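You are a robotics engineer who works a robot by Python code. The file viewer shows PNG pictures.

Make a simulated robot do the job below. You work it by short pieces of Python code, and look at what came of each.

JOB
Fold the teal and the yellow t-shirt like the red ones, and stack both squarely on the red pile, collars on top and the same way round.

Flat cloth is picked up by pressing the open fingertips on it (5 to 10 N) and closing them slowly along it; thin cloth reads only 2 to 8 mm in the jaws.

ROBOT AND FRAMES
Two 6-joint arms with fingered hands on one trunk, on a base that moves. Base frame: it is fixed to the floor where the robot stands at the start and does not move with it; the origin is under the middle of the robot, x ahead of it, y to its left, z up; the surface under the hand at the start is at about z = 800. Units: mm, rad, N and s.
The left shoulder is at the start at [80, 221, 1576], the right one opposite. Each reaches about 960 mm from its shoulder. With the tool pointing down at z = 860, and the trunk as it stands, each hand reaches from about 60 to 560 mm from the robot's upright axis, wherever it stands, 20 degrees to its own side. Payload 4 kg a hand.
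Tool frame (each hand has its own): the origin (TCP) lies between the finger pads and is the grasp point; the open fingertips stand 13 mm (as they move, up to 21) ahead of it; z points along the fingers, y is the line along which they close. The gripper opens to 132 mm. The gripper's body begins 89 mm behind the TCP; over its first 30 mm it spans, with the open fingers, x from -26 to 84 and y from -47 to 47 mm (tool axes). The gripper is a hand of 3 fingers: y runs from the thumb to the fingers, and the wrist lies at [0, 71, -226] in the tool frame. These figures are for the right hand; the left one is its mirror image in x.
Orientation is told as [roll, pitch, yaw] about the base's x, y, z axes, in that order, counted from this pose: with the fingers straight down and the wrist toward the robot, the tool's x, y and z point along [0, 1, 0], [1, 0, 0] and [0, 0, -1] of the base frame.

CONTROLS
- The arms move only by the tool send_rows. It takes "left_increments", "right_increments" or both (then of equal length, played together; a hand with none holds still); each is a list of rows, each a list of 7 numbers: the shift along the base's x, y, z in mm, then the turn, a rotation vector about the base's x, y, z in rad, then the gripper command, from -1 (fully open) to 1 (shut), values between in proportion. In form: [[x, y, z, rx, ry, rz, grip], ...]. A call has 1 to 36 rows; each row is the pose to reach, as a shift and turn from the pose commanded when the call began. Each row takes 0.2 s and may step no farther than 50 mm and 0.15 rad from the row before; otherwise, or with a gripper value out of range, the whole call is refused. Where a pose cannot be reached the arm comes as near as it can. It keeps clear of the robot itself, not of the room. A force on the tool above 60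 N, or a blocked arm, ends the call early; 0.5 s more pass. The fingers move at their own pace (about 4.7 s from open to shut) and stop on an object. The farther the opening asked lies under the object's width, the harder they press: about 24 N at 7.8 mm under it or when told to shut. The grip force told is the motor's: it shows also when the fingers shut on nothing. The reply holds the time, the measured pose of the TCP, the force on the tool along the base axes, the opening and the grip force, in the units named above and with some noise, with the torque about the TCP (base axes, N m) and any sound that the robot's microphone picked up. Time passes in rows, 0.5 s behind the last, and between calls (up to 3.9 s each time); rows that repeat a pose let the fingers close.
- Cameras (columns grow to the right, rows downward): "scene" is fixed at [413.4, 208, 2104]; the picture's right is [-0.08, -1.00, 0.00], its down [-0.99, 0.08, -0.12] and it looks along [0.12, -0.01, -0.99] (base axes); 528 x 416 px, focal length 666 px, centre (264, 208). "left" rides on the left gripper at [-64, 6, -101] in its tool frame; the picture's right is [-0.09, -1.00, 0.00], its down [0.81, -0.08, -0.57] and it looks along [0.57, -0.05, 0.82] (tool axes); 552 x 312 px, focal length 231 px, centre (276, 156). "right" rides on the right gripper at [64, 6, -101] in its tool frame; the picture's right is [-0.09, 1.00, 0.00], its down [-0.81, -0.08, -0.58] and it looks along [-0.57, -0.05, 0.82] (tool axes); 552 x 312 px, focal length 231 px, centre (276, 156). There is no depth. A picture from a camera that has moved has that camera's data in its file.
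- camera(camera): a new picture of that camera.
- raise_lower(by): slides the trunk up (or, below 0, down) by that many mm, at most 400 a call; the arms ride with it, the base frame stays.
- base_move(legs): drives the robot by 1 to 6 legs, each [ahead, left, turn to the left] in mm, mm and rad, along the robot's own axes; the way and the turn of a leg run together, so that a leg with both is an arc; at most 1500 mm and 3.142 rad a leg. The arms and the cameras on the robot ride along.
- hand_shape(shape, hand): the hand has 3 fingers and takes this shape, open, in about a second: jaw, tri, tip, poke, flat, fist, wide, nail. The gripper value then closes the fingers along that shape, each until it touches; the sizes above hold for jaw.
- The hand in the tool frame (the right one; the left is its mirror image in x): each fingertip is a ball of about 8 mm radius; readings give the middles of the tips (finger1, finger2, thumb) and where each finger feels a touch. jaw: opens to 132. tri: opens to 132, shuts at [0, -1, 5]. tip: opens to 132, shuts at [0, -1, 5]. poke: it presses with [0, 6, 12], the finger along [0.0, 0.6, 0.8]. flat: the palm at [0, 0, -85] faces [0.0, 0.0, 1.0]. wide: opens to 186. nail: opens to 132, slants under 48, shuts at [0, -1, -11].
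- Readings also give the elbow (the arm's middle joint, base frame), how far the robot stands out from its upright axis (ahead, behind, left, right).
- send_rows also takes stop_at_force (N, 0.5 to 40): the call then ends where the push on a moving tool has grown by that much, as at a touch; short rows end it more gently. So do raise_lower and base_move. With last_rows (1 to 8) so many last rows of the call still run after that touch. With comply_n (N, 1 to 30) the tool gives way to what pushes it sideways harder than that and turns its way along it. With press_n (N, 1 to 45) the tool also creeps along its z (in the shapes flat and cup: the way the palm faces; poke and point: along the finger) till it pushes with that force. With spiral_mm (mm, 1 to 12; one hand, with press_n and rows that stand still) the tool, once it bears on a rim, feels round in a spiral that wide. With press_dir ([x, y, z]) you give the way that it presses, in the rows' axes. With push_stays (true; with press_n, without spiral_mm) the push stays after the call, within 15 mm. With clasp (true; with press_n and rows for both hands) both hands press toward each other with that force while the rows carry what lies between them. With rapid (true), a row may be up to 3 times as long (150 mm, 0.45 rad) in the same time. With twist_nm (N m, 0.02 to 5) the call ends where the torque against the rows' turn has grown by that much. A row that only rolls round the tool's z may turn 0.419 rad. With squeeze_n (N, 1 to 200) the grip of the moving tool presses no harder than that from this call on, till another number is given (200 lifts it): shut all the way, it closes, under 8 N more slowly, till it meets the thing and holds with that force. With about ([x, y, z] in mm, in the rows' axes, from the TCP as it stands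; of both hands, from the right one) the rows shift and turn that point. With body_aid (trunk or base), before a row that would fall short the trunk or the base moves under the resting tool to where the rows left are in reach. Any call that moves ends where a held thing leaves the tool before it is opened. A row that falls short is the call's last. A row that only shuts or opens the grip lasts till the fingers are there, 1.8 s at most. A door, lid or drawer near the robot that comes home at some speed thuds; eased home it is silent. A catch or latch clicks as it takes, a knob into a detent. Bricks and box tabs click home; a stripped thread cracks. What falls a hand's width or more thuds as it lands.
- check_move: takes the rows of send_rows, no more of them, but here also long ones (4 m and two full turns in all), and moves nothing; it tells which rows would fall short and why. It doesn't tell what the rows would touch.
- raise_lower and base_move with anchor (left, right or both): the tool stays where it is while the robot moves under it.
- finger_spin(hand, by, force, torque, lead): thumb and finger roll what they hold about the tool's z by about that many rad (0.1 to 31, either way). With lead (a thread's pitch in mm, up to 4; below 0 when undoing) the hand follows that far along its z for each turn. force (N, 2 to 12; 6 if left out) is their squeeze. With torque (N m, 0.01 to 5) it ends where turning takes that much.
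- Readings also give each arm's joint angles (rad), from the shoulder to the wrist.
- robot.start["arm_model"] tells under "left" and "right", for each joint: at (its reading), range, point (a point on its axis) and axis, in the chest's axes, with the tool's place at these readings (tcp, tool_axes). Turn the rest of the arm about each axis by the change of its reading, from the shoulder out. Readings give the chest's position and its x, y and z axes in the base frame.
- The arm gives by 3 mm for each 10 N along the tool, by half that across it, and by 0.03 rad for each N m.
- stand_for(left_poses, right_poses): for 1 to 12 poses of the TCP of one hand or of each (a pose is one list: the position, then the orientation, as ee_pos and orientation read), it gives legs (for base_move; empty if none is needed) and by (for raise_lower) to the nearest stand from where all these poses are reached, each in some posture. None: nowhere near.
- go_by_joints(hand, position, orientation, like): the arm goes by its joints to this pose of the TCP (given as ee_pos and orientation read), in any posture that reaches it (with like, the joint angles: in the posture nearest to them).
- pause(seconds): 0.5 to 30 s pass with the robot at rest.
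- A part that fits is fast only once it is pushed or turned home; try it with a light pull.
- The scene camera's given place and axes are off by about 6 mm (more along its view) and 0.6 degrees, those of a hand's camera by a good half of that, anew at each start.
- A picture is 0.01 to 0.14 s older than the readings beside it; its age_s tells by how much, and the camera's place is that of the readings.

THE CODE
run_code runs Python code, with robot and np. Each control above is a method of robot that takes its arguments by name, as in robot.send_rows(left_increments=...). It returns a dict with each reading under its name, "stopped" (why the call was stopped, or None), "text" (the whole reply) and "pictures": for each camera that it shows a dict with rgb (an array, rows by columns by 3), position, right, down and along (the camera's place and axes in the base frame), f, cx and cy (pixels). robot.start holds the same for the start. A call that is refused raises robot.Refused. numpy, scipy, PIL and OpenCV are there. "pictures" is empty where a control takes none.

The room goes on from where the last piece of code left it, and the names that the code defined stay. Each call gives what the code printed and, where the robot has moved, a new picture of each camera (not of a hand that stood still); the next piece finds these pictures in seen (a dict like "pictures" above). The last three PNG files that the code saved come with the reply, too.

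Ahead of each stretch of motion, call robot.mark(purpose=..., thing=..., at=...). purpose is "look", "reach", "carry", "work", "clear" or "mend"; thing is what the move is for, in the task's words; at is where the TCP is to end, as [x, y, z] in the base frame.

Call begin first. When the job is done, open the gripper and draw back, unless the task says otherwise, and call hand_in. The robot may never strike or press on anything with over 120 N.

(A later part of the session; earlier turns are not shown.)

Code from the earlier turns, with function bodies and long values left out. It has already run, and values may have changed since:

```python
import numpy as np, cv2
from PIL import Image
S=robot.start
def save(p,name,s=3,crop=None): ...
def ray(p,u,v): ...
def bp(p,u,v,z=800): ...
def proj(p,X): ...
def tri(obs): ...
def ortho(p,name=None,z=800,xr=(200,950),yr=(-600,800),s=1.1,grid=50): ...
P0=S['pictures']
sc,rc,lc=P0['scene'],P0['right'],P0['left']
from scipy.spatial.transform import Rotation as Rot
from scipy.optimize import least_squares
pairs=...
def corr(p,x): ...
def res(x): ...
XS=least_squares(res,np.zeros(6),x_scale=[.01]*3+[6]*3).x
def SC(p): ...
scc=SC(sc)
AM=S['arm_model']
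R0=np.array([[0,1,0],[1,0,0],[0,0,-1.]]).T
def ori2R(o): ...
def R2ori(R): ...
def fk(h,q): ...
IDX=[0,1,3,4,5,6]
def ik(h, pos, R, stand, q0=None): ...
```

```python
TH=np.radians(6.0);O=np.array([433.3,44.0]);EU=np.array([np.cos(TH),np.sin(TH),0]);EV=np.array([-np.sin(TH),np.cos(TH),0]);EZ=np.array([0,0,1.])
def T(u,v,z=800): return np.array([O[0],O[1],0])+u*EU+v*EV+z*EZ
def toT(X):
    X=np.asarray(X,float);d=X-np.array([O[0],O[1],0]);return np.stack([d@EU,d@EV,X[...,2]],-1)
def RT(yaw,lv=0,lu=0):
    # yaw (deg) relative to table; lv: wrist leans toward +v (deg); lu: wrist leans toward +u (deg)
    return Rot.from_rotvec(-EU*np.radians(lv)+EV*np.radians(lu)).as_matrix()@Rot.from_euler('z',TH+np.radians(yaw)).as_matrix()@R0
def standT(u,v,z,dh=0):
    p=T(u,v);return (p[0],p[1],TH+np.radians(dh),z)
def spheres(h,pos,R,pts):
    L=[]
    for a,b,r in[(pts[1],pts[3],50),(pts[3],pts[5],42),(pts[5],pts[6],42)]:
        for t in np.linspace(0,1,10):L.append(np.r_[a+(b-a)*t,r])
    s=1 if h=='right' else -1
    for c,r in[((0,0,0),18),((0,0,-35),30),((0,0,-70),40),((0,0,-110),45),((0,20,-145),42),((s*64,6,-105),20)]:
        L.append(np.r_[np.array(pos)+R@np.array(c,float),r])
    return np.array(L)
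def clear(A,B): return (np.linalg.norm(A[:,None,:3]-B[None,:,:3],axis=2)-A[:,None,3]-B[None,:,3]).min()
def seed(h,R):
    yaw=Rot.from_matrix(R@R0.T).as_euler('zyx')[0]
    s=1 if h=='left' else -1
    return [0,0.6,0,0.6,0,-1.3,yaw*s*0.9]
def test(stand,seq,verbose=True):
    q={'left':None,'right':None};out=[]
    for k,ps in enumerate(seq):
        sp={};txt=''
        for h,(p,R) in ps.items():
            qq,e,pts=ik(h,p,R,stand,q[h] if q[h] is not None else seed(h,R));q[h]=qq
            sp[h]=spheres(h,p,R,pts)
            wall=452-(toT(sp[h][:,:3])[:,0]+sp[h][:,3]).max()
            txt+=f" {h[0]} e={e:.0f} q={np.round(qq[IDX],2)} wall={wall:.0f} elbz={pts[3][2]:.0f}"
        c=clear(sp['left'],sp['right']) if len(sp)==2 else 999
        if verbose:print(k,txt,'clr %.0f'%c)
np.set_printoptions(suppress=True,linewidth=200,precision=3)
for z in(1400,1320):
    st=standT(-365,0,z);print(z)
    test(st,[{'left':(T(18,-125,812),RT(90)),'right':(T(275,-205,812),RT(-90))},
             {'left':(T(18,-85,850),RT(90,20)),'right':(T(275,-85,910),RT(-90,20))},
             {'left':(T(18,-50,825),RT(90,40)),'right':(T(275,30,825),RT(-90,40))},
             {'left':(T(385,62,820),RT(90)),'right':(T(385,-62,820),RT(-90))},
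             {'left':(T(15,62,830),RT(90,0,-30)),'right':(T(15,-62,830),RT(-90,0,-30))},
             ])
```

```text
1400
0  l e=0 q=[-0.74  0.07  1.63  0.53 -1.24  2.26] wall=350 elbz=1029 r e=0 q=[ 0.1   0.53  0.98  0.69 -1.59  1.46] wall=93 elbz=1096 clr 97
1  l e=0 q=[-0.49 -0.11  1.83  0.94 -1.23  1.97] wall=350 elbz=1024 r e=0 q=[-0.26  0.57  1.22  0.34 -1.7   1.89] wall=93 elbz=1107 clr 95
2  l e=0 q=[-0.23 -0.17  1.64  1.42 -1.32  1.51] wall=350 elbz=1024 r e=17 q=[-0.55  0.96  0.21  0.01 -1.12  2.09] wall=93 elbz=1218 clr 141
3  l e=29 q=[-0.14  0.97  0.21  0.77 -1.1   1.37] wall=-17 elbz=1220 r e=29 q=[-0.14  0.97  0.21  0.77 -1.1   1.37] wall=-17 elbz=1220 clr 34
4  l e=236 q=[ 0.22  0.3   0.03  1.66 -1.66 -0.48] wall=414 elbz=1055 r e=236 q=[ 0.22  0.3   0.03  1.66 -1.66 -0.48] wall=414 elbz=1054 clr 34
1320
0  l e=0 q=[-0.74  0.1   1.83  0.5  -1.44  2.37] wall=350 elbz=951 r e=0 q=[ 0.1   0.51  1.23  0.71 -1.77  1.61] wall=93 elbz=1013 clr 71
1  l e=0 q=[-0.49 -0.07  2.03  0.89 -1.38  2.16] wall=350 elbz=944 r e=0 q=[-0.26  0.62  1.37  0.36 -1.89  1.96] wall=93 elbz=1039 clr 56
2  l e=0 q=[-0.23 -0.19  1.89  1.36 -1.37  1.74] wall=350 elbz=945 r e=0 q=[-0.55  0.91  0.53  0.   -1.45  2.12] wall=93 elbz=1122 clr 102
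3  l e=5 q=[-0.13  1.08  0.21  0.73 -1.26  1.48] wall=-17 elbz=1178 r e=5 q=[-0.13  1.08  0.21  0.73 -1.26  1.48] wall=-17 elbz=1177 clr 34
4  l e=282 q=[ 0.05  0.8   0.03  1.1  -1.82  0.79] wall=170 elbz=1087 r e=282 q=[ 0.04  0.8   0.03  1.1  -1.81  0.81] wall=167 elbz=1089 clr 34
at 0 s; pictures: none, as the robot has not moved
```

```python
from scipy.spatial.transform import Slerp
from scipy.interpolate import PchipInterpolator
ST={'r':S}
GR={'left':-1.,'right':-1.}
def g_of(w): return float(np.clip(1-2*w/132,-1,1))
def cur(h): r=ST['r'];return np.array(r[h+'_ee_pos'],float),ori2R(r[h+'_orientation'])
def show(r,full=False):
    if full: print(r['text']);return
    print('t',r.get('time_s'),'stopped',r['stopped'],'base',r.get('robot x, y, heading'),'chest z',r['chest position'][2])
    for h in('left','right'):
        print(' ',h,'T',toT(r[h+'_ee_pos']).round(1),'ori',r[h+'_orientation'],'F',r[h+'_wrist_force'],'w',r[h+'_grip_width'],'gf',r[h+'_gripper_force'],'q',np.round(np.array(r[h+'_joint angles'])[IDX],2))
    known=set(S.keys())
    for k in r:
        if k not in known: print('  ',k,':',r[k])
def upd(r,full=False,quiet=False):
    ST['r']=r
    if not quiet: show(r,full)
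    return r
def sample(h,wps,n,ease=True,ts=None):
    # wps: list of (pos,R,grip); returns n absolute poses
    p0,Rc=cur(h);P=[p0]+[np.array(w[0],float) for w in wps];Rs=[Rc]+[w[1] for w in wps];G=[GR[h]]+[w[2] for w in wps]
    if ts is None:
        d=[max(np.linalg.norm(P[i+1]-P[i]),300*Rot.from_matrix(Rs[i+1]@Rs[i].T).magnitude(),1e-3) for i in range(len(wps))]
        t=np.r_[0,np.cumsum(d)];t/=t[-1]
    else: t=np.r_[0,ts]/ts[-1]
    s=np.arange(1,n+1)/n
    if ease:
        a=0.2;vm=1/(1-a)
        s=np.where(s<a,vm*s*s/(2*a),np.where(s>1-a,1-vm*(1-s)**2/(2*a),vm*(s-a/2)))
    s=np.clip(s,0,1)
    pp=PchipInterpolator(t,np.array(P))(s);rr=Slerp(t,Rot.from_matrix(np.array(Rs)))(s).as_matrix();gg=np.interp(s,t,G)
    return [(pp[i],rr[i],gg[i]) for i in range(n)]
def rows_of(h,poses):
    p0,Rc=cur(h)
    return [[float(x) for x in np.r_[p-p0,Rot.from_matrix(R@Rc.T).as_rotvec(),np.clip(g,-1,1)]] for p,R,g in poses]
def maxstep(rows):
    a=np.array([[0]*7]+rows);R=Rot.from_rotvec(a[:,3:6])
    return np.linalg.norm(np.diff(a[:,:3],axis=0),axis=1).max(),(R[1:]*R[:-1].inv()).magnitude().max()
def plan(left=None,right=None,n=None,step=38,ang=0.135,ts=None,ease=True):
    W={h:w for h,w in(('left',left),('right',right)) if w}
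    for nn in ([n] if n else range(2,37)):
        rows={h:rows_of(h,sample(h,w,nn,ease,ts)) for h,w in W.items()}
        ms=[maxstep(r) for r in rows.values()]
        if all(a<=step and b<=ang for a,b in ms): break
    return rows
def chk(rows):
    r=robot.check_move(**{h+'_increments':v for h,v in rows.items()});print('rows',[len(v) for v in rows.values()],'check:',r['text'][:900]);return r
def send(rows,full=False,quiet=False,**kw):
    r=robot.send_rows(**{h+'_increments':v for h,v in rows.items()},**kw)
    for h,v in rows.items():GR[h]=v[-1][6]
    return upd(r,full,quiet)
def mark(p,t,at): robot.mark(purpose=p,thing=t,at=[float(x) for x in at])
# future stand
st=standT(-365,0,1360)
b=S['robot x, y, heading']
def pre(p,R,st,b,dz):
    Rd=Rot.from_euler('z',b[2]-st[2]).as_matrix()
    return Rd@(p-np.array([st[0],st[1],0]))+np.array([b[0],b[1],dz]),Rd@R
pL,RL=pre(T(20,-122,875),RT(90),st,b,216);pR,RR=pre(T(293,-202,875),RT(-90),st,b,216)
print(st,pL,pR)
rows=plan(left=[(pL,RL,g_of(32))],right=[(pR,RR,g_of(32))],n=18)
print([maxstep(v) for v in rows.values()])
r=chk(rows)
```

```text
(np.float64(70.29950819058024), np.float64(5.847110907306487), np.float64(0.10471975511965978), 1360) [ 384.564 -121.444 1091.   ] [ 657.803 -200.625 1091.   ]
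[(np.float64(33.863413692093374), np.float64(0.11351569267344612)), (np.float64(4.223360596723866), np.float64(0.10887490163564907))]
rows [18, 18] check: left hand would fall short: row 7 (row 7: joint 5 at its end (1 is at the shoulder); short by 35.0 mm and 0.105 rad; another posture of the arm reaches the last pose; with body_aid the robot looks for a place from which the rows are in reach)
right hand would fall short: row 4, 5, 6, 7, 8, 9, 10, 11, 12, 13, 14 (row 4: joint 5 at its end (1 is at the shoulder); short by 6.0 mm and 0.105 rad; another posture of the arm reaches the last pose; with body_aid the robot looks for a place from which the rows are in reach)
left fingertips at the last pose, as now bent (base frame): [[395.0, -48.0, 1087.0], [371.0, -48.0, 1087.0], [383.0, -197.0, 1088.0]]
right fingertips at the last pose, as now bent (base frame): [[666.0, -275.0, 1088.0], [642.0, -275.0, 1088.0], [653.0, -126.0, 1089.0]]
at 0 s; pictures: scene
```

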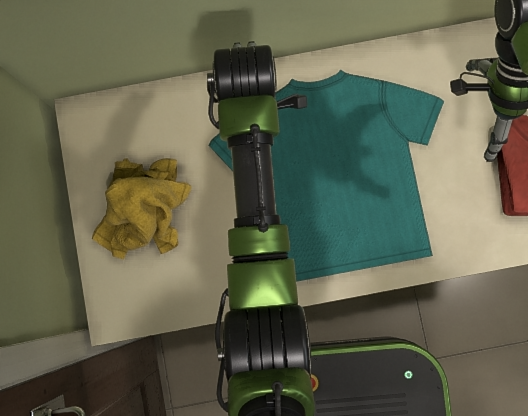

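```python
st=standT(-365,0,1380)
pL,RL=pre(T(20,-122,872),RT(90),st,b,196);pR,RR=pre(T(293,-202,872),RT(-90),st,b,196)
def RB(yaw,lv=0,lu=0): return RT(yaw-6,lv,lu)
rows=plan(left=[((cur('left')[0]+pL)/2,RB(45,0,-24),-0.3),(pL,RL,g_of(32))],right=[((cur('right')[0]+pR)/2+[10,0,0],RB(-35,0,-16),-0.3),(pR,RR,g_of(32))],n=19)
print([maxstep(v) for v in rows.values()])
r=chk(rows)
```

```text
[(np.float64(33.937548583900664), np.float64(0.11168566127067664)), (np.float64(4.2858798041638), np.float64(0.1095277844743405))]
rows [19, 19] check: right hand would fall short: row 3, 4, 5, 6, 7, 8, 9, 10, 11, 12, 13 (row 3: joint 5 at its end (1 is at the shoulder); short by 4.0 mm and 0.087 rad; another posture of the arm reaches the last pose; with body_aid the robot looks for a place from which the rows are in reach)
left fingertips at the last pose, as now bent (base frame): [[395.0, -48.0, 1064.0], [371.0, -48.0, 1064.0], [383.0, -197.0, 1065.0]]
right fingertips at the last pose, as now bent (base frame): [[666.0, -275.0, 1065.0], [642.0, -275.0, 1065.0], [653.0, -126.0, 1066.0]]
at 0 s; pictures: scene
```

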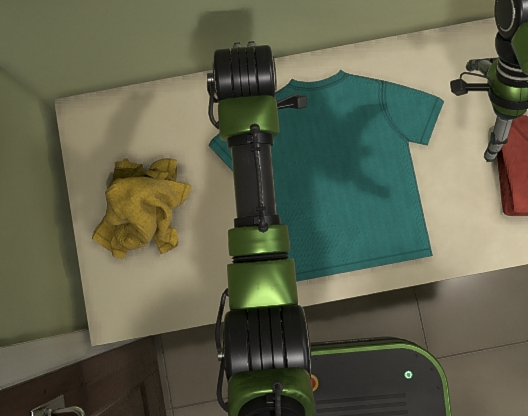

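```python
def curstand():
    r=ST['r'];b=r['robot x, y, heading'];return (b[0],b[1],b[2],r['chest position'][2])
def fkw(h,q,stand):
    Rb=Rot.from_euler('z',stand[2]).as_matrix();c=np.array([stand[0],stand[1],stand[3]])+Rb@[7,0,0]
    p,R,pts=fk(h,q);return Rb@p+c,Rb@R,pts@Rb.T+c
def jwps(h,p,R,g,k=8,q1=None):
    s=curstand();q0=np.array(ST['r'][h+'_joint angles'])
    q1,e,_=ik(h,p,R,s,q1 if q1 is not None else seed(h,R))
    pc,Rc=cur(h);pm,Rm,_=fkw(h,q0,s);pe,Re,_=fkw(h,q1,s)
    out=[]
    for t in np.arange(1,k+1)/k:
        pp,RR_,_=fkw(h,q0+(q1-q0)*t,s)
        dR=Rot.from_rotvec((1-t)*Rot.from_matrix(Rc@Rm.T).as_rotvec()+t*Rot.from_matrix(R@Re.T).as_rotvec()).as_matrix()
        out.append((pp+(1-t)*(pc-pm)+t*(p-pe),dR@RR_,GR[h]+(g-GR[h])*t))
    return out
wl=[((cur('left')[0]+pL)/2,RB(45,0,-24),-0.3),(pL,RL,g_of(32))]
wr=jwps('right',pR,RR,g_of(32))
print(np.array([w[0] for w in wr]).round())
rows=plan(left=wl,right=wr,n=19)
print([maxstep(v) for v in rows.values()])
r=chk(rows)
if 'short' not in r['text']:
    mark('reach','teal t-shirt, right hem corner and sleeve',T(293,-202,872))
    r=send(rows,True)
```

```text
[[ 680. -164. 1049.]
 [ 688. -175. 1046.]
 [ 692. -185. 1045.]
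 [ 692. -193. 1046.]
 [ 688. -200. 1049.]
 [ 680. -203. 1053.]
 [ 670. -204. 1059.]
 [ 658. -201. 1068.]]
[(np.float64(33.937548583900664), np.float64(0.11168566127067664)), (np.float64(7.625611006118709), np.float64(0.10619805602471406))]
rows [19, 19] check: every row is in reach
left fingertips at the last pose, as now bent (base frame): [[395.0, -48.0, 1064.0], [371.0, -48.0, 1064.0], [383.0, -197.0, 1065.0]]
right fingertips at the last pose, as now bent (base frame): [[666.0, -275.0, 1065.0], [642.0, -275.0, 1065.0], [653.0, -126.0, 1066.0]]
time_s: 5.1
left_ee_pos: [383.3, -121.9, 1069.4]
left_orientation: [0.002, -0.005, 1.567]
left_wrist_force: [1.1, -0.5, -0.2]
left_moment: [0.08, 0.17, -0.03]
left_grip_width: 31.5
left_gripper_force: 0.0
left_shape: jaw
left_fingertips: [[-13.1, 24.2, 5.4], [12.6, 23.9, 4.9], [0.3, -25.1, 4.1]]
left_joint angles: [-0.737, 0.096, 0.0, 1.85, 0.499, -1.456, 2.372]
left_elbow: [135.0, 171.0, 1206.0]
right_ee_pos: [653.3, -201.2, 1069.9]
right_orientation: [0.002, 0.0, -1.571]
right_wrist_force: [0.3, 0.8, -0.1]
right_moment: [-0.12, 0.04, 0.01]
right_grip_width: 33.0
right_gripper_force: 0.2
right_shape: jaw
right_fingertips: [[11.6, 24.2, 5.0], [-11.4, 23.9, 5.0], [-0.3, -24.8, 4.6]]
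right_joint angles: [0.087, 0.55, 0.0, 1.194, 0.709, -1.756, 1.613]
right_elbow: [307.0, -241.0, 1276.0]
left joints allow a turn about the tool's z of: [0.873, -0.524]
right joints allow a turn about the tool's z of: [1.396, -0.524]
trunk travel left (down, up): [-829.0, 11.0]
robot x, y, heading: [-0.8, -0.6, 0.003]
stands out: [740.0, 290.0, 320.0, 330.0]
chest position: [4.0, -1.1, 1575.9]
chest axes: [[1.0, 0.0, -0.0025], [0.0, 1.0, 0.0007], [0.0025, -0.0007, 1.0]]
at 5 s; pictures: scene, right, left
```

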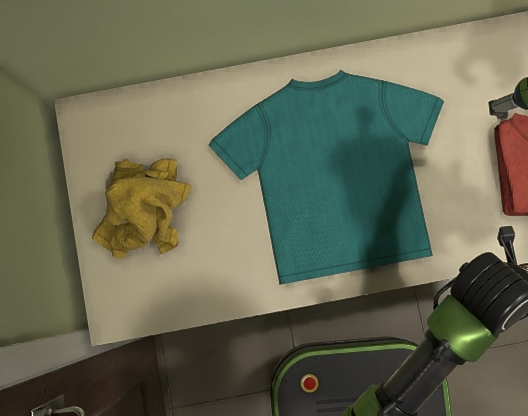

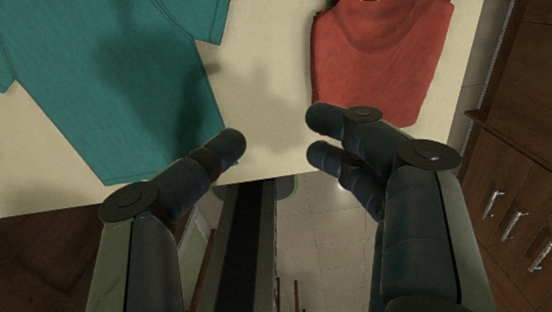

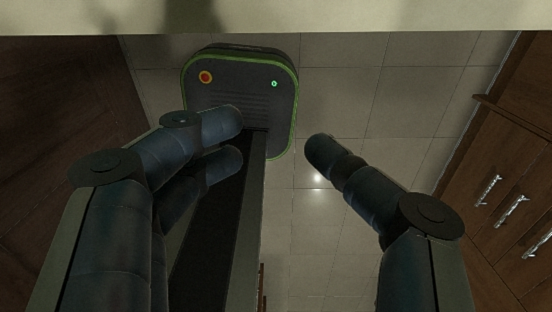

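```python
P1=dict(seen)
save(P1['right'],'r.png',8,(290,0,480,140))
ortho(SC(P1['scene']),'s.png',xr=(200,950),yr=(-400,700),s=1.4)
ortho(P1['right'],'l.png',z=835,xr=(420,800),yr=(-520,-150),s=3)
```

```text
at 5 s; pictures: r.png, s.png, l.png
```

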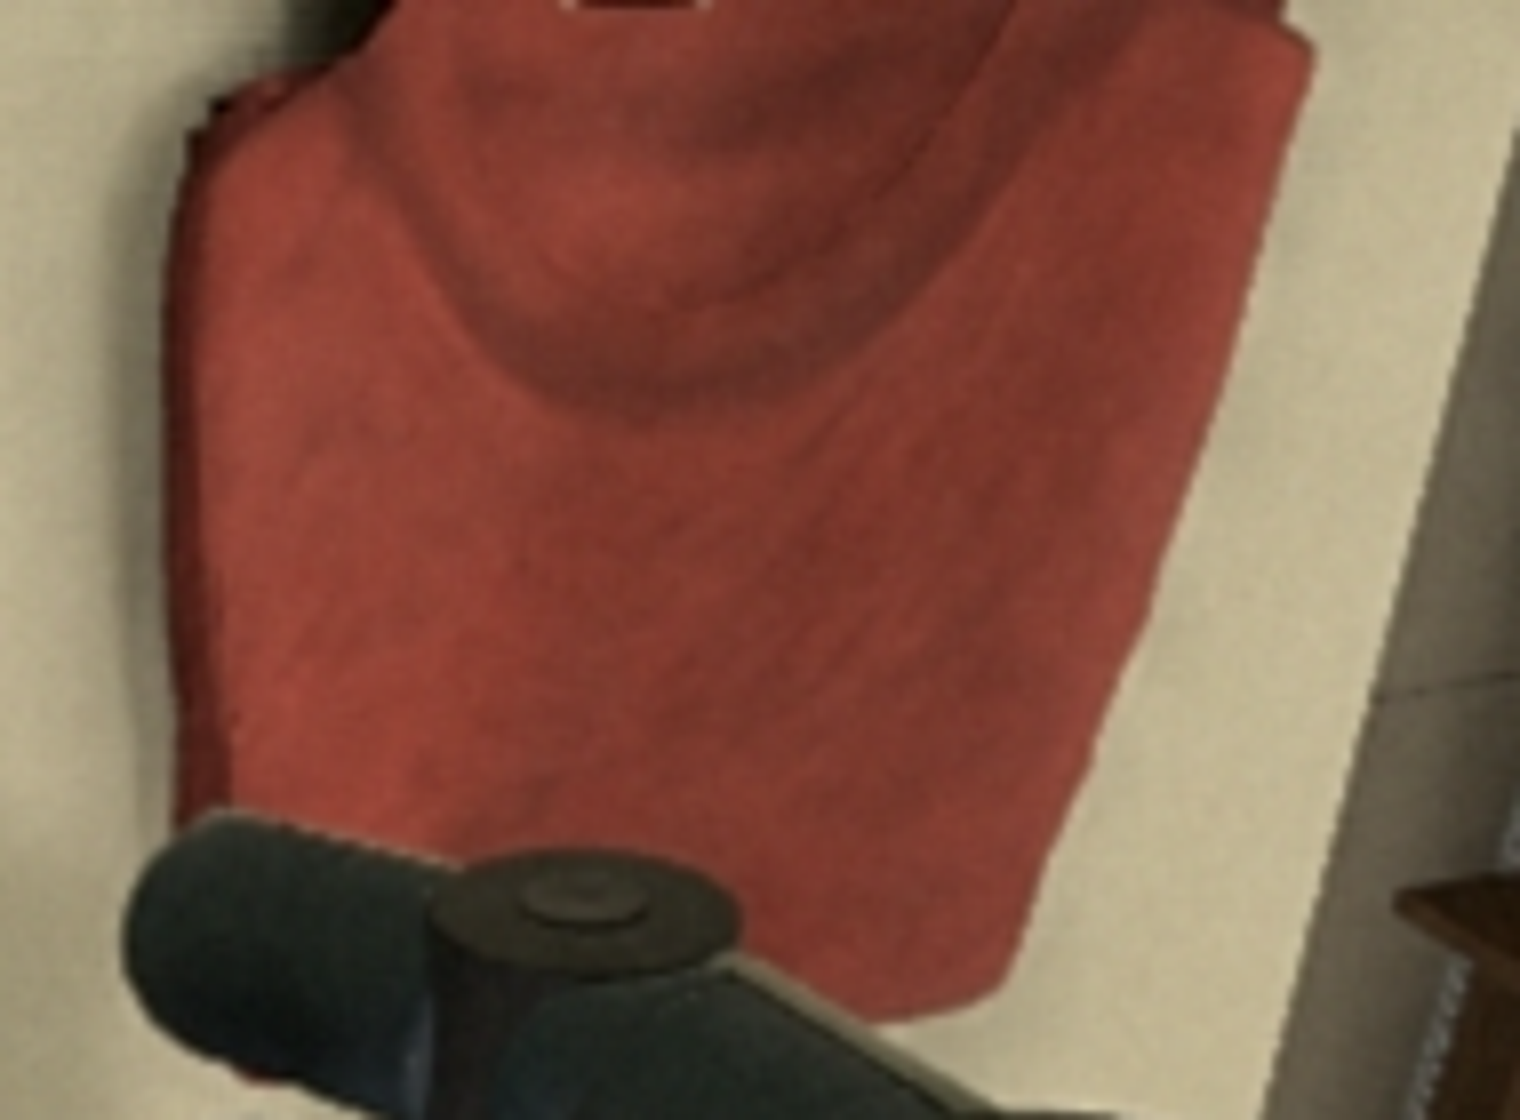

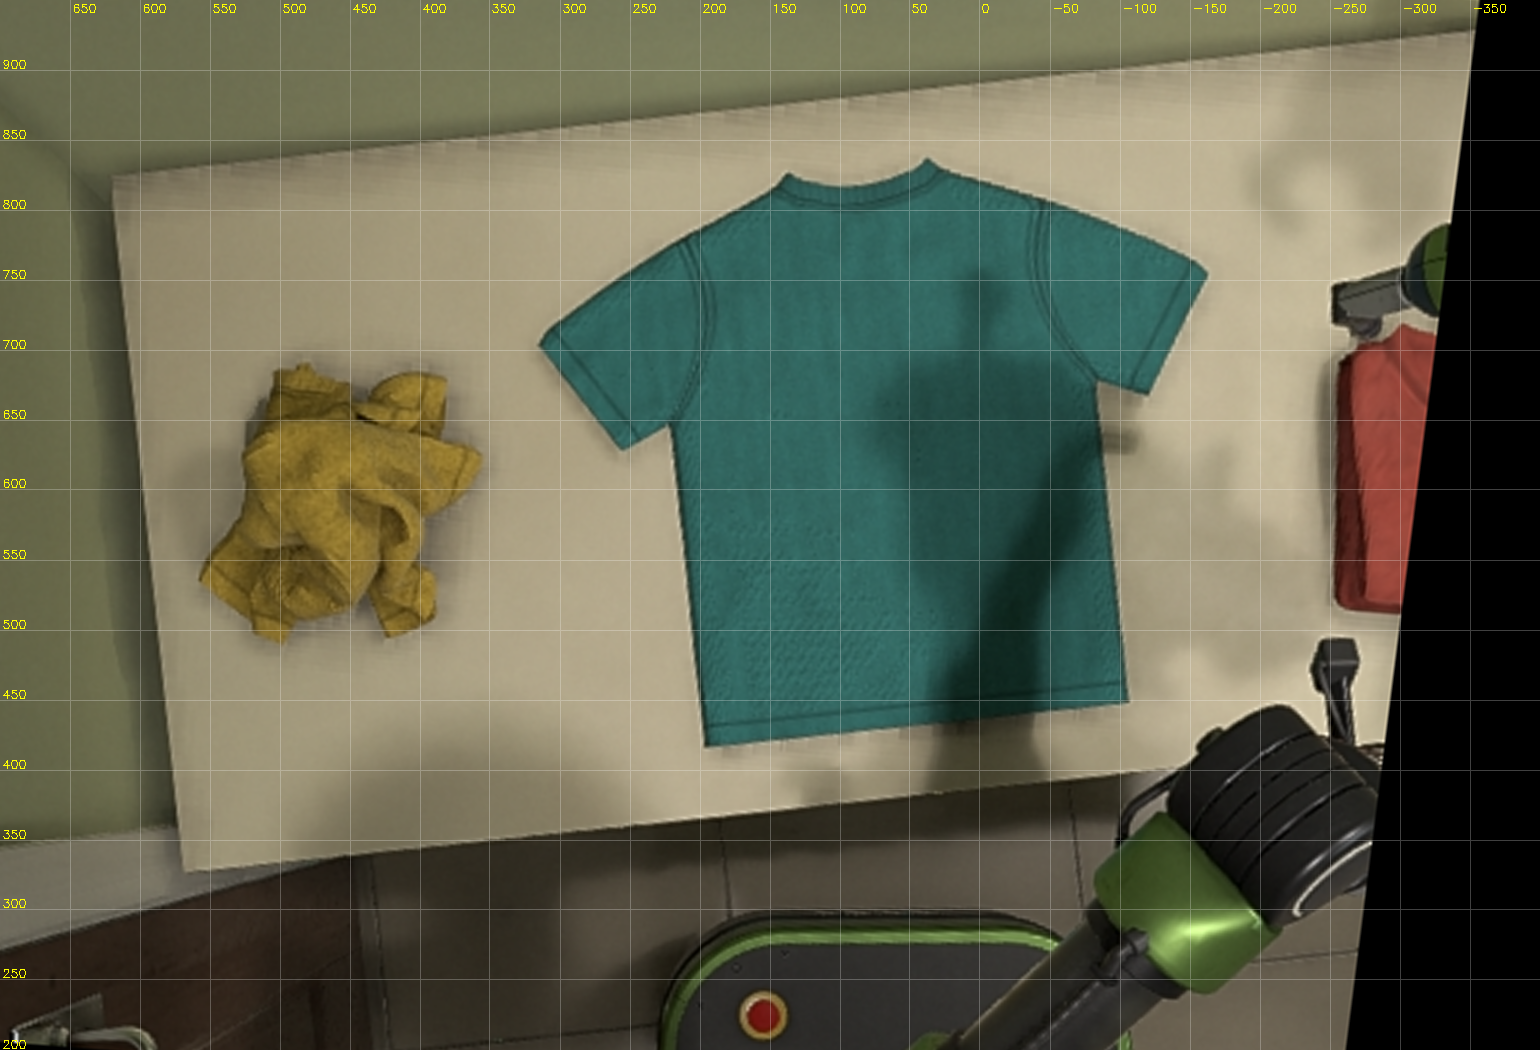

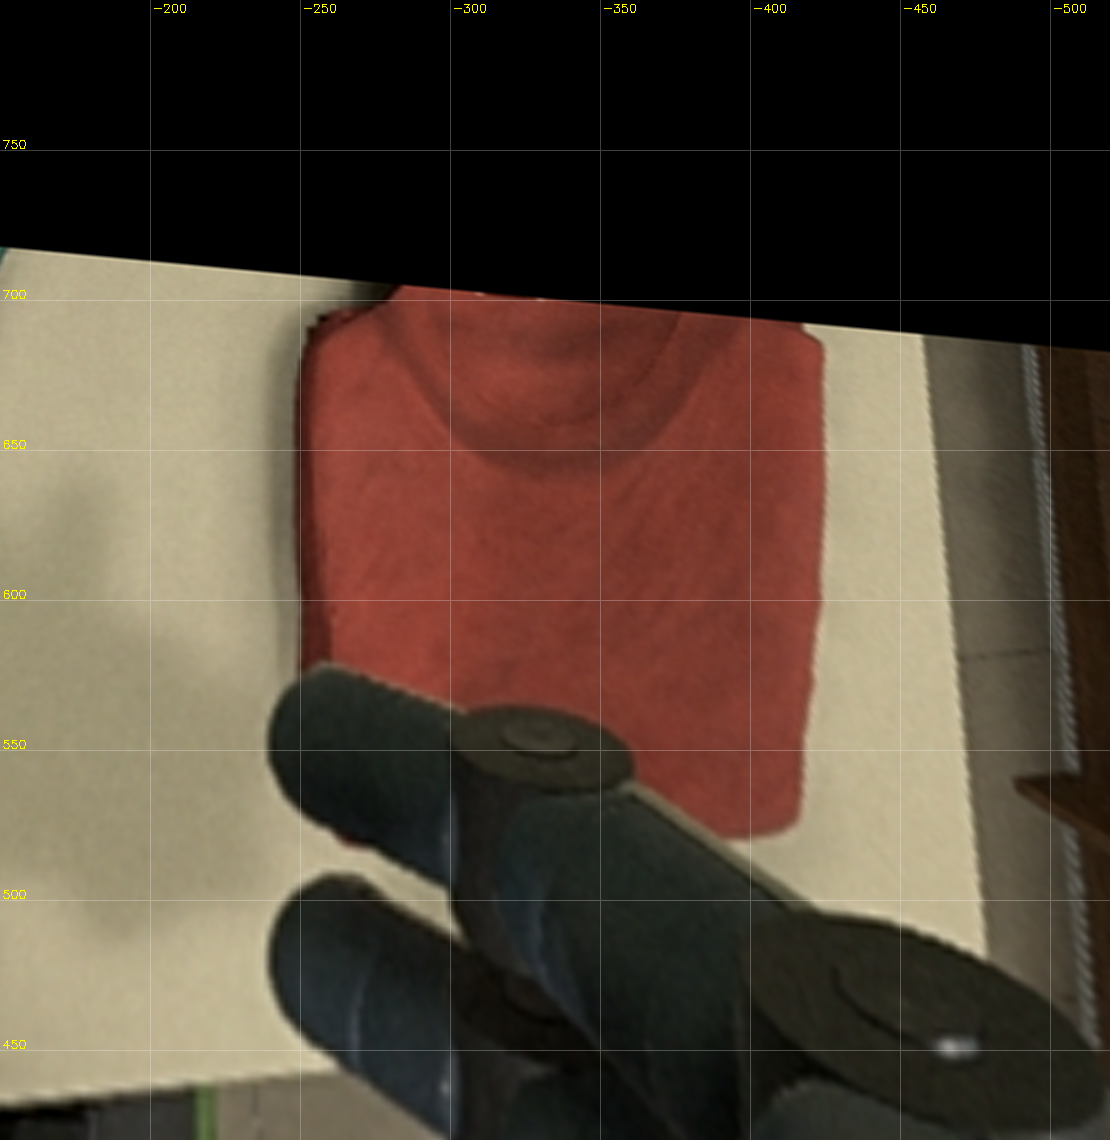

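```python
def leg_to(st):
    b=ST['r']['robot x, y, heading'];d=np.array(st[:2])-b[:2];c,s=np.cos(b[2]),np.sin(b[2])
    return [float(c*d[0]+s*d[1]),float(-s*d[0]+c*d[1]),float(st[2]-b[2])]
print(leg_to(st))
mark('reach','teal t-shirt, right hem corner and sleeve',T(293,-202,872))
r=upd(robot.base_move(legs=[leg_to(st)]))
if not r['stopped']:
    r=upd(robot.raise_lower(by=-196))
```

```text
[71.11852954674328, 6.2337836907050646, 0.10171975511965978]
t 7.0 stopped None base [70.1, 10.7, 0.105] chest z 1575.9
  left T [  14.6 -118.7 1069.9] ori [0.002, 0.002, 1.677] F [0.5, -0.3, -0.8] w 31.8 gf 0.1 q [-0.74  0.09  1.86  0.5  -1.45  2.38]
  right T [ 284.9 -199.  1071.2] ori [0.003, 0.0, -1.468] F [0.6, 1.3, 0.2] w 33.0 gf 0.0 q [ 0.09  0.55  1.2   0.71 -1.76  1.61]
t 9.8 stopped None base [69.9, 10.6, 0.105] chest z 1379.8
  left T [  16.8 -118.3  873.8] ori [0.004, 0.002, 1.679] F [1.0, -0.6, -0.2] w 31.8 gf 0.1 q [-0.73  0.09  1.86  0.5  -1.45  2.38]
  right T [ 286.9 -199.   874.9] ori [0.002, 0.0, -1.468] F [0.3, 0.6, 0.4] w 33.0 gf 0.1 q [ 0.09  0.55  1.2   0.71 -1.76  1.61]
at 10 s; pictures: scene, right, left
```

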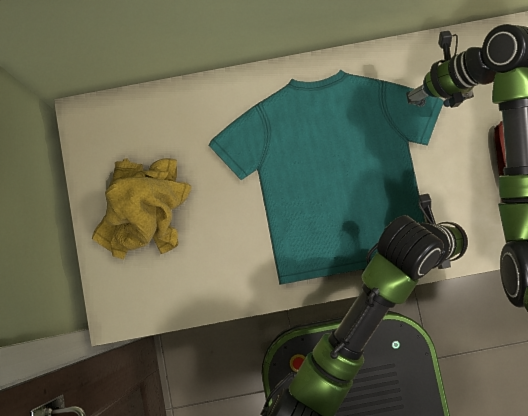

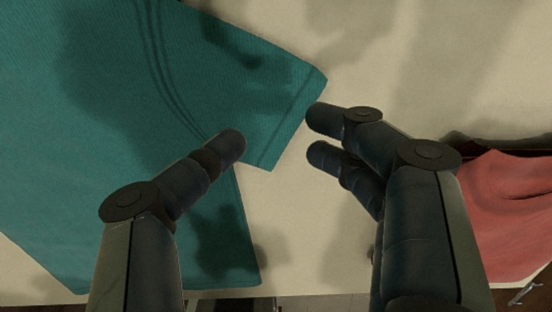

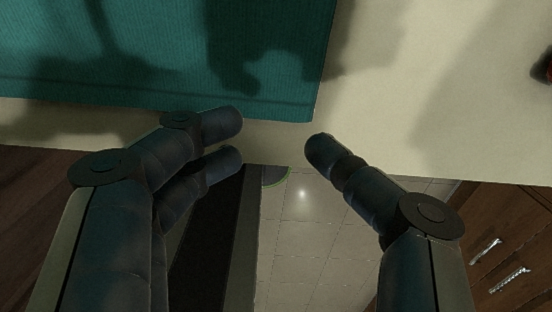

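```python
P2=dict(seen)
def orthoT(p,name=None,z=800,ur=(-80,480),vr=(-560,560),s=1.4,grid=50,pts=None):
    W=int((vr[1]-vr[0])*s);H=int((ur[1]-ur[0])*s)
    vv,uu=np.meshgrid(vr[1]-np.arange(W)/s,ur[1]-np.arange(H)/s)
    X=T(0,0,z)+uu[...,None]*EU+vv[...,None]*EV
    uv=proj(p,X).astype(np.float32)
    a=(X-np.array(p['position']))@np.array(p['along']);uv[a<1]=-100
    im=cv2.remap(np.asarray(p['rgb']).astype(np.uint8),uv[...,0]-0.5,uv[...,1]-0.5,cv2.INTER_CUBIC)
    if grid:
        ov=im.copy()
        us=range(int(np.ceil(ur[0]/grid))*grid,ur[1],grid);vs=range(int(np.ceil(vr[0]/grid))*grid,vr[1],grid)
        for x in us: r=int((ur[1]-x)*s);cv2.line(ov,(0,r),(W,r),(255,255,255),1)
        for y in vs: c=int((vr[1]-y)*s);cv2.line(ov,(c,0),(c,H),(255,255,255),1)
        im=cv2.addWeighted(ov,0.22,im,0.78,0)
        for x in us: r=int((ur[1]-x)*s);cv2.putText(im,str(x),(2,r-2),0,0.45,(255,255,255),1)
        for y in vs: c=int((vr[1]-y)*s);cv2.putText(im,str(y),(c+2,12),0,0.45,(255,255,255),1)
    for q in (pts or []): cv2.circle(im,(int((vr[1]-q[1])*s),int((ur[1]-q[0])*s)),5,(255,0,255),1)
    if name: Image.fromarray(im).save(name)
    return im
X,e=tri([(P2['right'],328,81),(rc,1016/3,150/3)]);print(toT(X),e)
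X,e=tri([(P2['right'],272,171.5),(rc,823/3,65/3),(P1['right'],221,45)]);print(toT(X),e)
X,e=tri([(P2['right'],262,287),(rc,341/3,81/3),(P2['left'],311,123)]);print(toT(X),e)
orthoT(P2['right'],'r.png',ur=(180,400),vr=(-300,-60),s=4,grid=20)
orthoT(P2['left'],'l.png',ur=(-60,120),vr=(-220,0),s=4,grid=20)
```

```text
[ 296.736 -238.077  809.397] [array([-0.3, -0. ]), array([-0. ,  0.2])]
[ 214.67  -188.676  804.826] [array([-0.2, -0.6]), array([-0.9,  1.5]), array([-1.1, -0.5])]
[   0.591 -150.036  806.285] [array([-0.6, -1.1]), array([-3.8,  0.1]), array([ 2.6, -3.6])]
at 10 s; pictures: r.png, l.png
```

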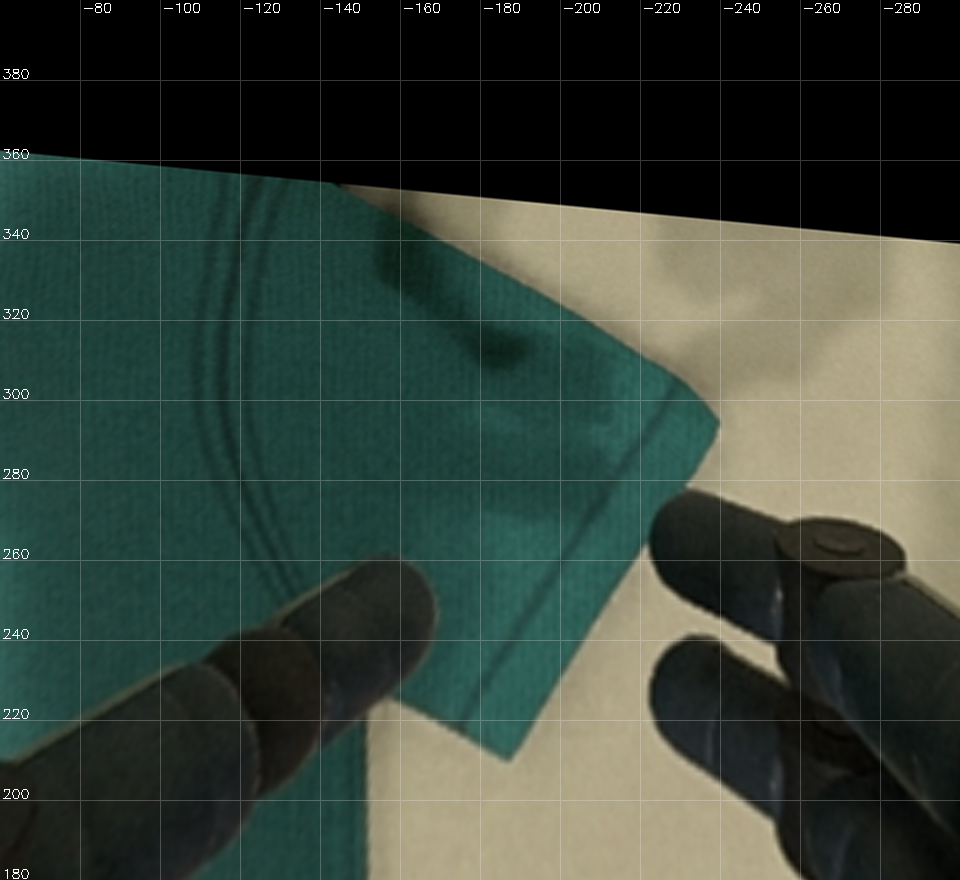

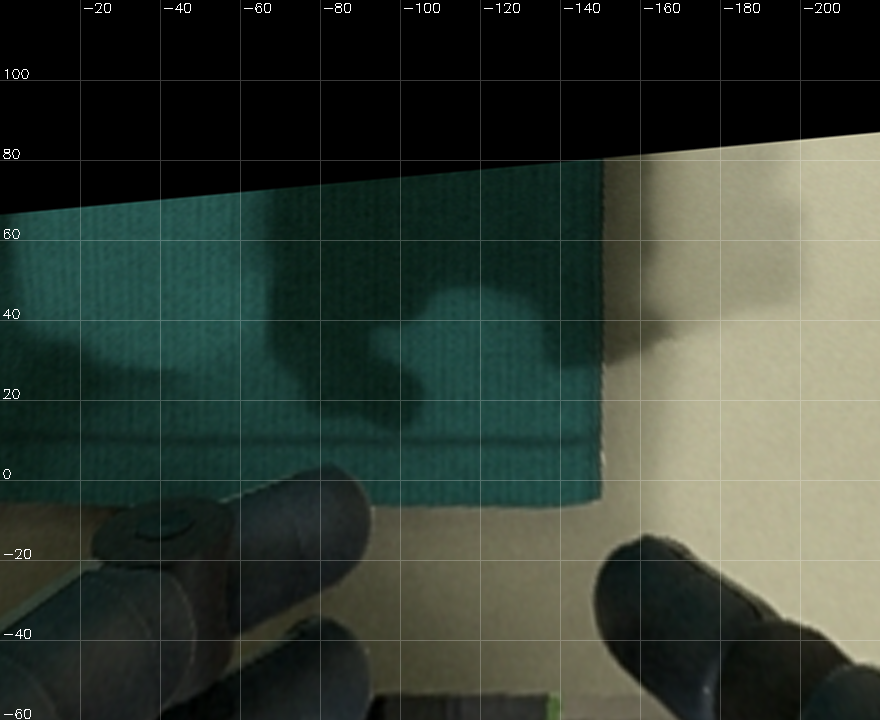

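```python
def press(hs,n=4,f=7,**kw):
    return send({h:[[0,0,0,0,0,0,GR[h]]]*n for h in hs},press_n=f,**kw)
mark('reach','teal t-shirt, right hem corner and sleeve',T(291,-201,815))
rows=plan(left=[(T(22,-124,824),RT(90),g_of(28))],right=[(T(291,-201,824),RT(-90),g_of(32))],n=4)
r=send(rows)
r=press(['left','right'],5,7,full=True)
```

```text
t 11.1 stopped None base [69.9, 10.6, 0.105] chest z 1380.1
  left T [  20.9 -124.   823.6] ori [0.004, 0.002, 1.679] F [0.7, -0.3, -0.2] w 28.8 gf 0.1 q [-0.74  0.08  1.72  0.51 -1.32  2.31]
  right T [ 290.5 -201.1  823.5] ori [0.002, 0.0, -1.468] F [0.2, 1.3, 0.1] w 33.0 gf 0.1 q [ 0.09  0.57  1.02  0.7  -1.64  1.51]
   left joints allow a turn about the tool's z of : [1.222, -0.524]
   right joints allow a turn about the tool's z of : [1.396, -1.222]
time_s: 12.4
left_ee_pos: [466.9, -77.1, 815.2]
left_orientation: [0.0, 0.0, 1.679]
left_wrist_force: [0.1, 1.1, 8.5]
left_mean force: [0.64, 0.04, 2.59]
left_moment: [0.24, 0.14, -0.01]
left_grip_width: 29.4
left_gripper_force: 0.1
left_shape: jaw
left_fingertips: [[-12.2, 22.7, 4.8], [12.4, 22.3, 4.9], [0.1, -22.9, 3.5]]
left_joint angles: [-0.737, 0.084, 0.0, 1.688, 0.515, -1.295, 2.292]
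left_elbow: [182.0, 196.0, 1010.0]
right_ee_pos: [743.4, -125.1, 815.2]
right_orientation: [0.003, 0.0, -1.468]
right_wrist_force: [-0.1, 0.9, 8.3]
right_mean force: [0.47, 0.92, 2.43]
right_moment: [-0.24, 0.17, 0.03]
right_grip_width: 33.3
right_gripper_force: 0.1
right_shape: jaw
right_fingertips: [[11.6, 24.2, 5.0], [-11.4, 23.9, 5.0], [-0.3, -24.8, 4.6]]
right_joint angles: [0.091, 0.576, 0.0, 0.974, 0.696, -1.609, 1.485]
right_elbow: [407.0, -199.0, 1087.0]
left joints allow a turn about the tool's z of: [1.222, -0.524]
right joints allow a turn about the tool's z of: [1.396, -0.873]
trunk travel left (down, up): [-633.0, 207.0]
robot x, y, heading: [69.9, 10.7, 0.105]
stands out: [750.0, 290.0, 320.0, 330.0]
chest position: [70.9, 9.6, 1380.4]
chest axes: [[0.9948, 0.1022, -0.0011], [-0.1022, 0.9948, 0.0001], [0.0011, 0.0, 1.0]]
at 12 s; pictures: scene, right, left
```

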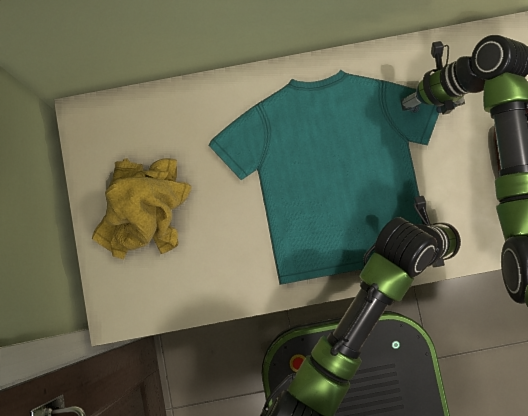

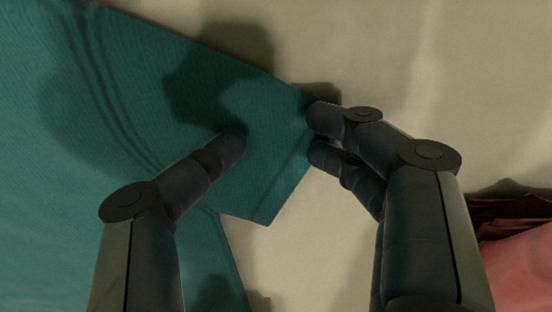

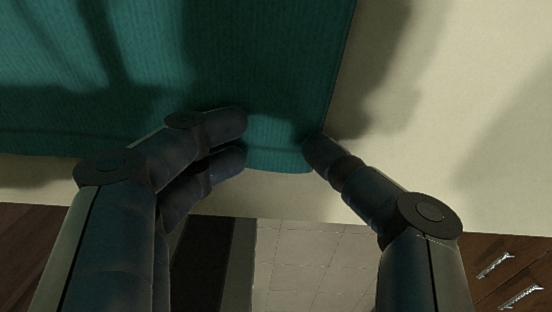

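```python
def pinch(dirs,n=10,f=7,hold=2,frac=0.5,**kw):
    rows={}
    for h,d in dirs.items():
        w0=ST['r'][h+'_grip_width'];g0=GR[h];R=[]
        for i in list(range(1,n+1))+[n]*hold:
            t=i/n;s=np.array(d,float)*frac*(w0-4)*t
            R.append([float(s[0]),float(s[1]),float(s[2]),0,0,0,float(g0+(1-g0)*t)])
        rows[h]=R
    return send(rows,press_n=f,**kw)
mark('work','teal t-shirt, pinch right hem corner and sleeve',T(291,-187,815))
r=pinch({'left':EV,'right':EV},full=True)
```

```text
time_s: 15.2
left_ee_pos: [466.5, -65.5, 812.4]
left_orientation: [0.002, 0.005, 1.681]
left_wrist_force: [0.9, -2.8, 8.0]
left_mean force: [0.93, -2.71, 7.22]
left_moment: [0.12, 0.11, -0.02]
left_grip_width: 9.6
left_gripper_force: 24.2
left_shape: jaw
left_fingertips: [[-10.8, 5.8, 1.7], [11.5, 5.4, 2.5], [-0.1, -7.3, -0.4]]
left_joint angles: [-0.71, 0.061, 0.0, 1.707, 0.531, -1.299, 2.267]
left_elbow: [176.0, 203.0, 1008.0]
right_ee_pos: [742.6, -111.6, 812.4]
right_orientation: [0.005, -0.002, -1.47]
right_wrist_force: [0.2, -1.2, 6.5]
right_mean force: [0.13, -1.11, 6.4]
right_moment: [-0.09, 0.05, 0.03]
right_grip_width: 7.5
right_gripper_force: 24.3
right_shape: jaw
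right_fingertips: [[12.2, 6.3, 3.5], [-12.6, 6.2, 1.8], [-0.5, -4.4, 0.3]]
right_joint angles: [0.066, 0.572, 0.0, 0.972, 0.695, -1.588, 1.501]
right_elbow: [406.0, -193.0, 1086.0]
left joints allow a turn about the tool's z of: [1.222, -0.524]
right joints allow a turn about the tool's z of: [1.396, -0.873]
trunk travel left (down, up): [-633.0, 207.0]
robot x, y, heading: [69.9, 10.7, 0.105]
stands out: [750.0, 290.0, 320.0, 320.0]
chest position: [71.3, 8.7, 1380.2]
chest axes: [[0.9948, 0.1021, -0.0014], [-0.1021, 0.9948, 0.0008], [0.0014, -0.0006, 1.0]]
at 15 s; pictures: scene, right, left
```

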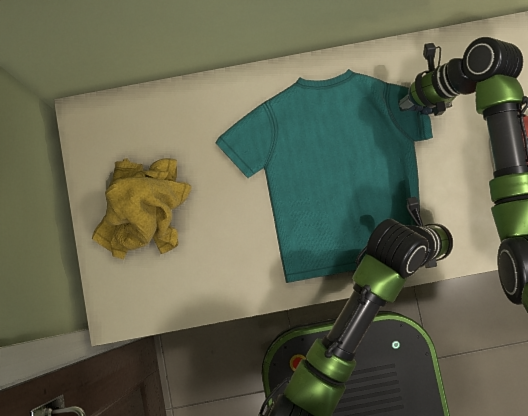

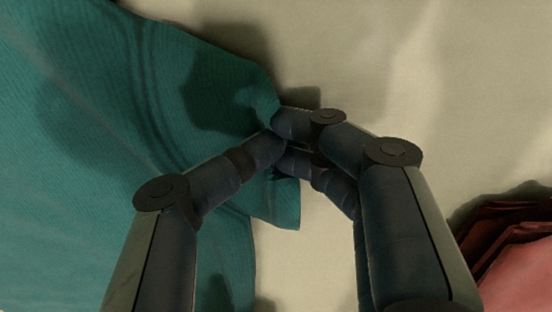

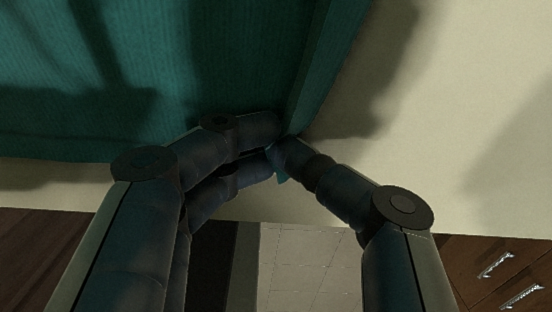

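```python
P3=dict(seen)
orthoT(SC(P3['scene']),'s.png',ur=(-60,460),vr=(-300,300),s=2.2)
save(P3['right'],'r.png',5,(150,20,420,260))
save(P3['left'],'l.png',5,(150,0,420,240))
show(r)
```

```text
t 15.2 stopped None base [69.9, 10.7, 0.105] chest z 1380.2
  left T [  21.6 -112.4  812.4] ori [0.002, 0.005, 1.681] F [0.9, -2.8, 8.0] w 9.6 gf 24.2 q [-0.71  0.06  1.71  0.53 -1.3   2.27]
  right T [ 291.3 -187.1  812.4] ori [0.005, -0.002, -1.47] F [0.2, -1.2, 6.5] w 7.5 gf 24.3 q [ 0.07  0.57  0.97  0.7  -1.59  1.5 ]
   left_mean force : [0.93, -2.71, 7.22]
   right_mean force : [0.13, -1.11, 6.4]
   left joints allow a turn about the tool's z of : [1.222, -0.524]
   right joints allow a turn about the tool's z of : [1.396, -0.873]
at 15 s; pictures: s.png, r.png, l.png
```

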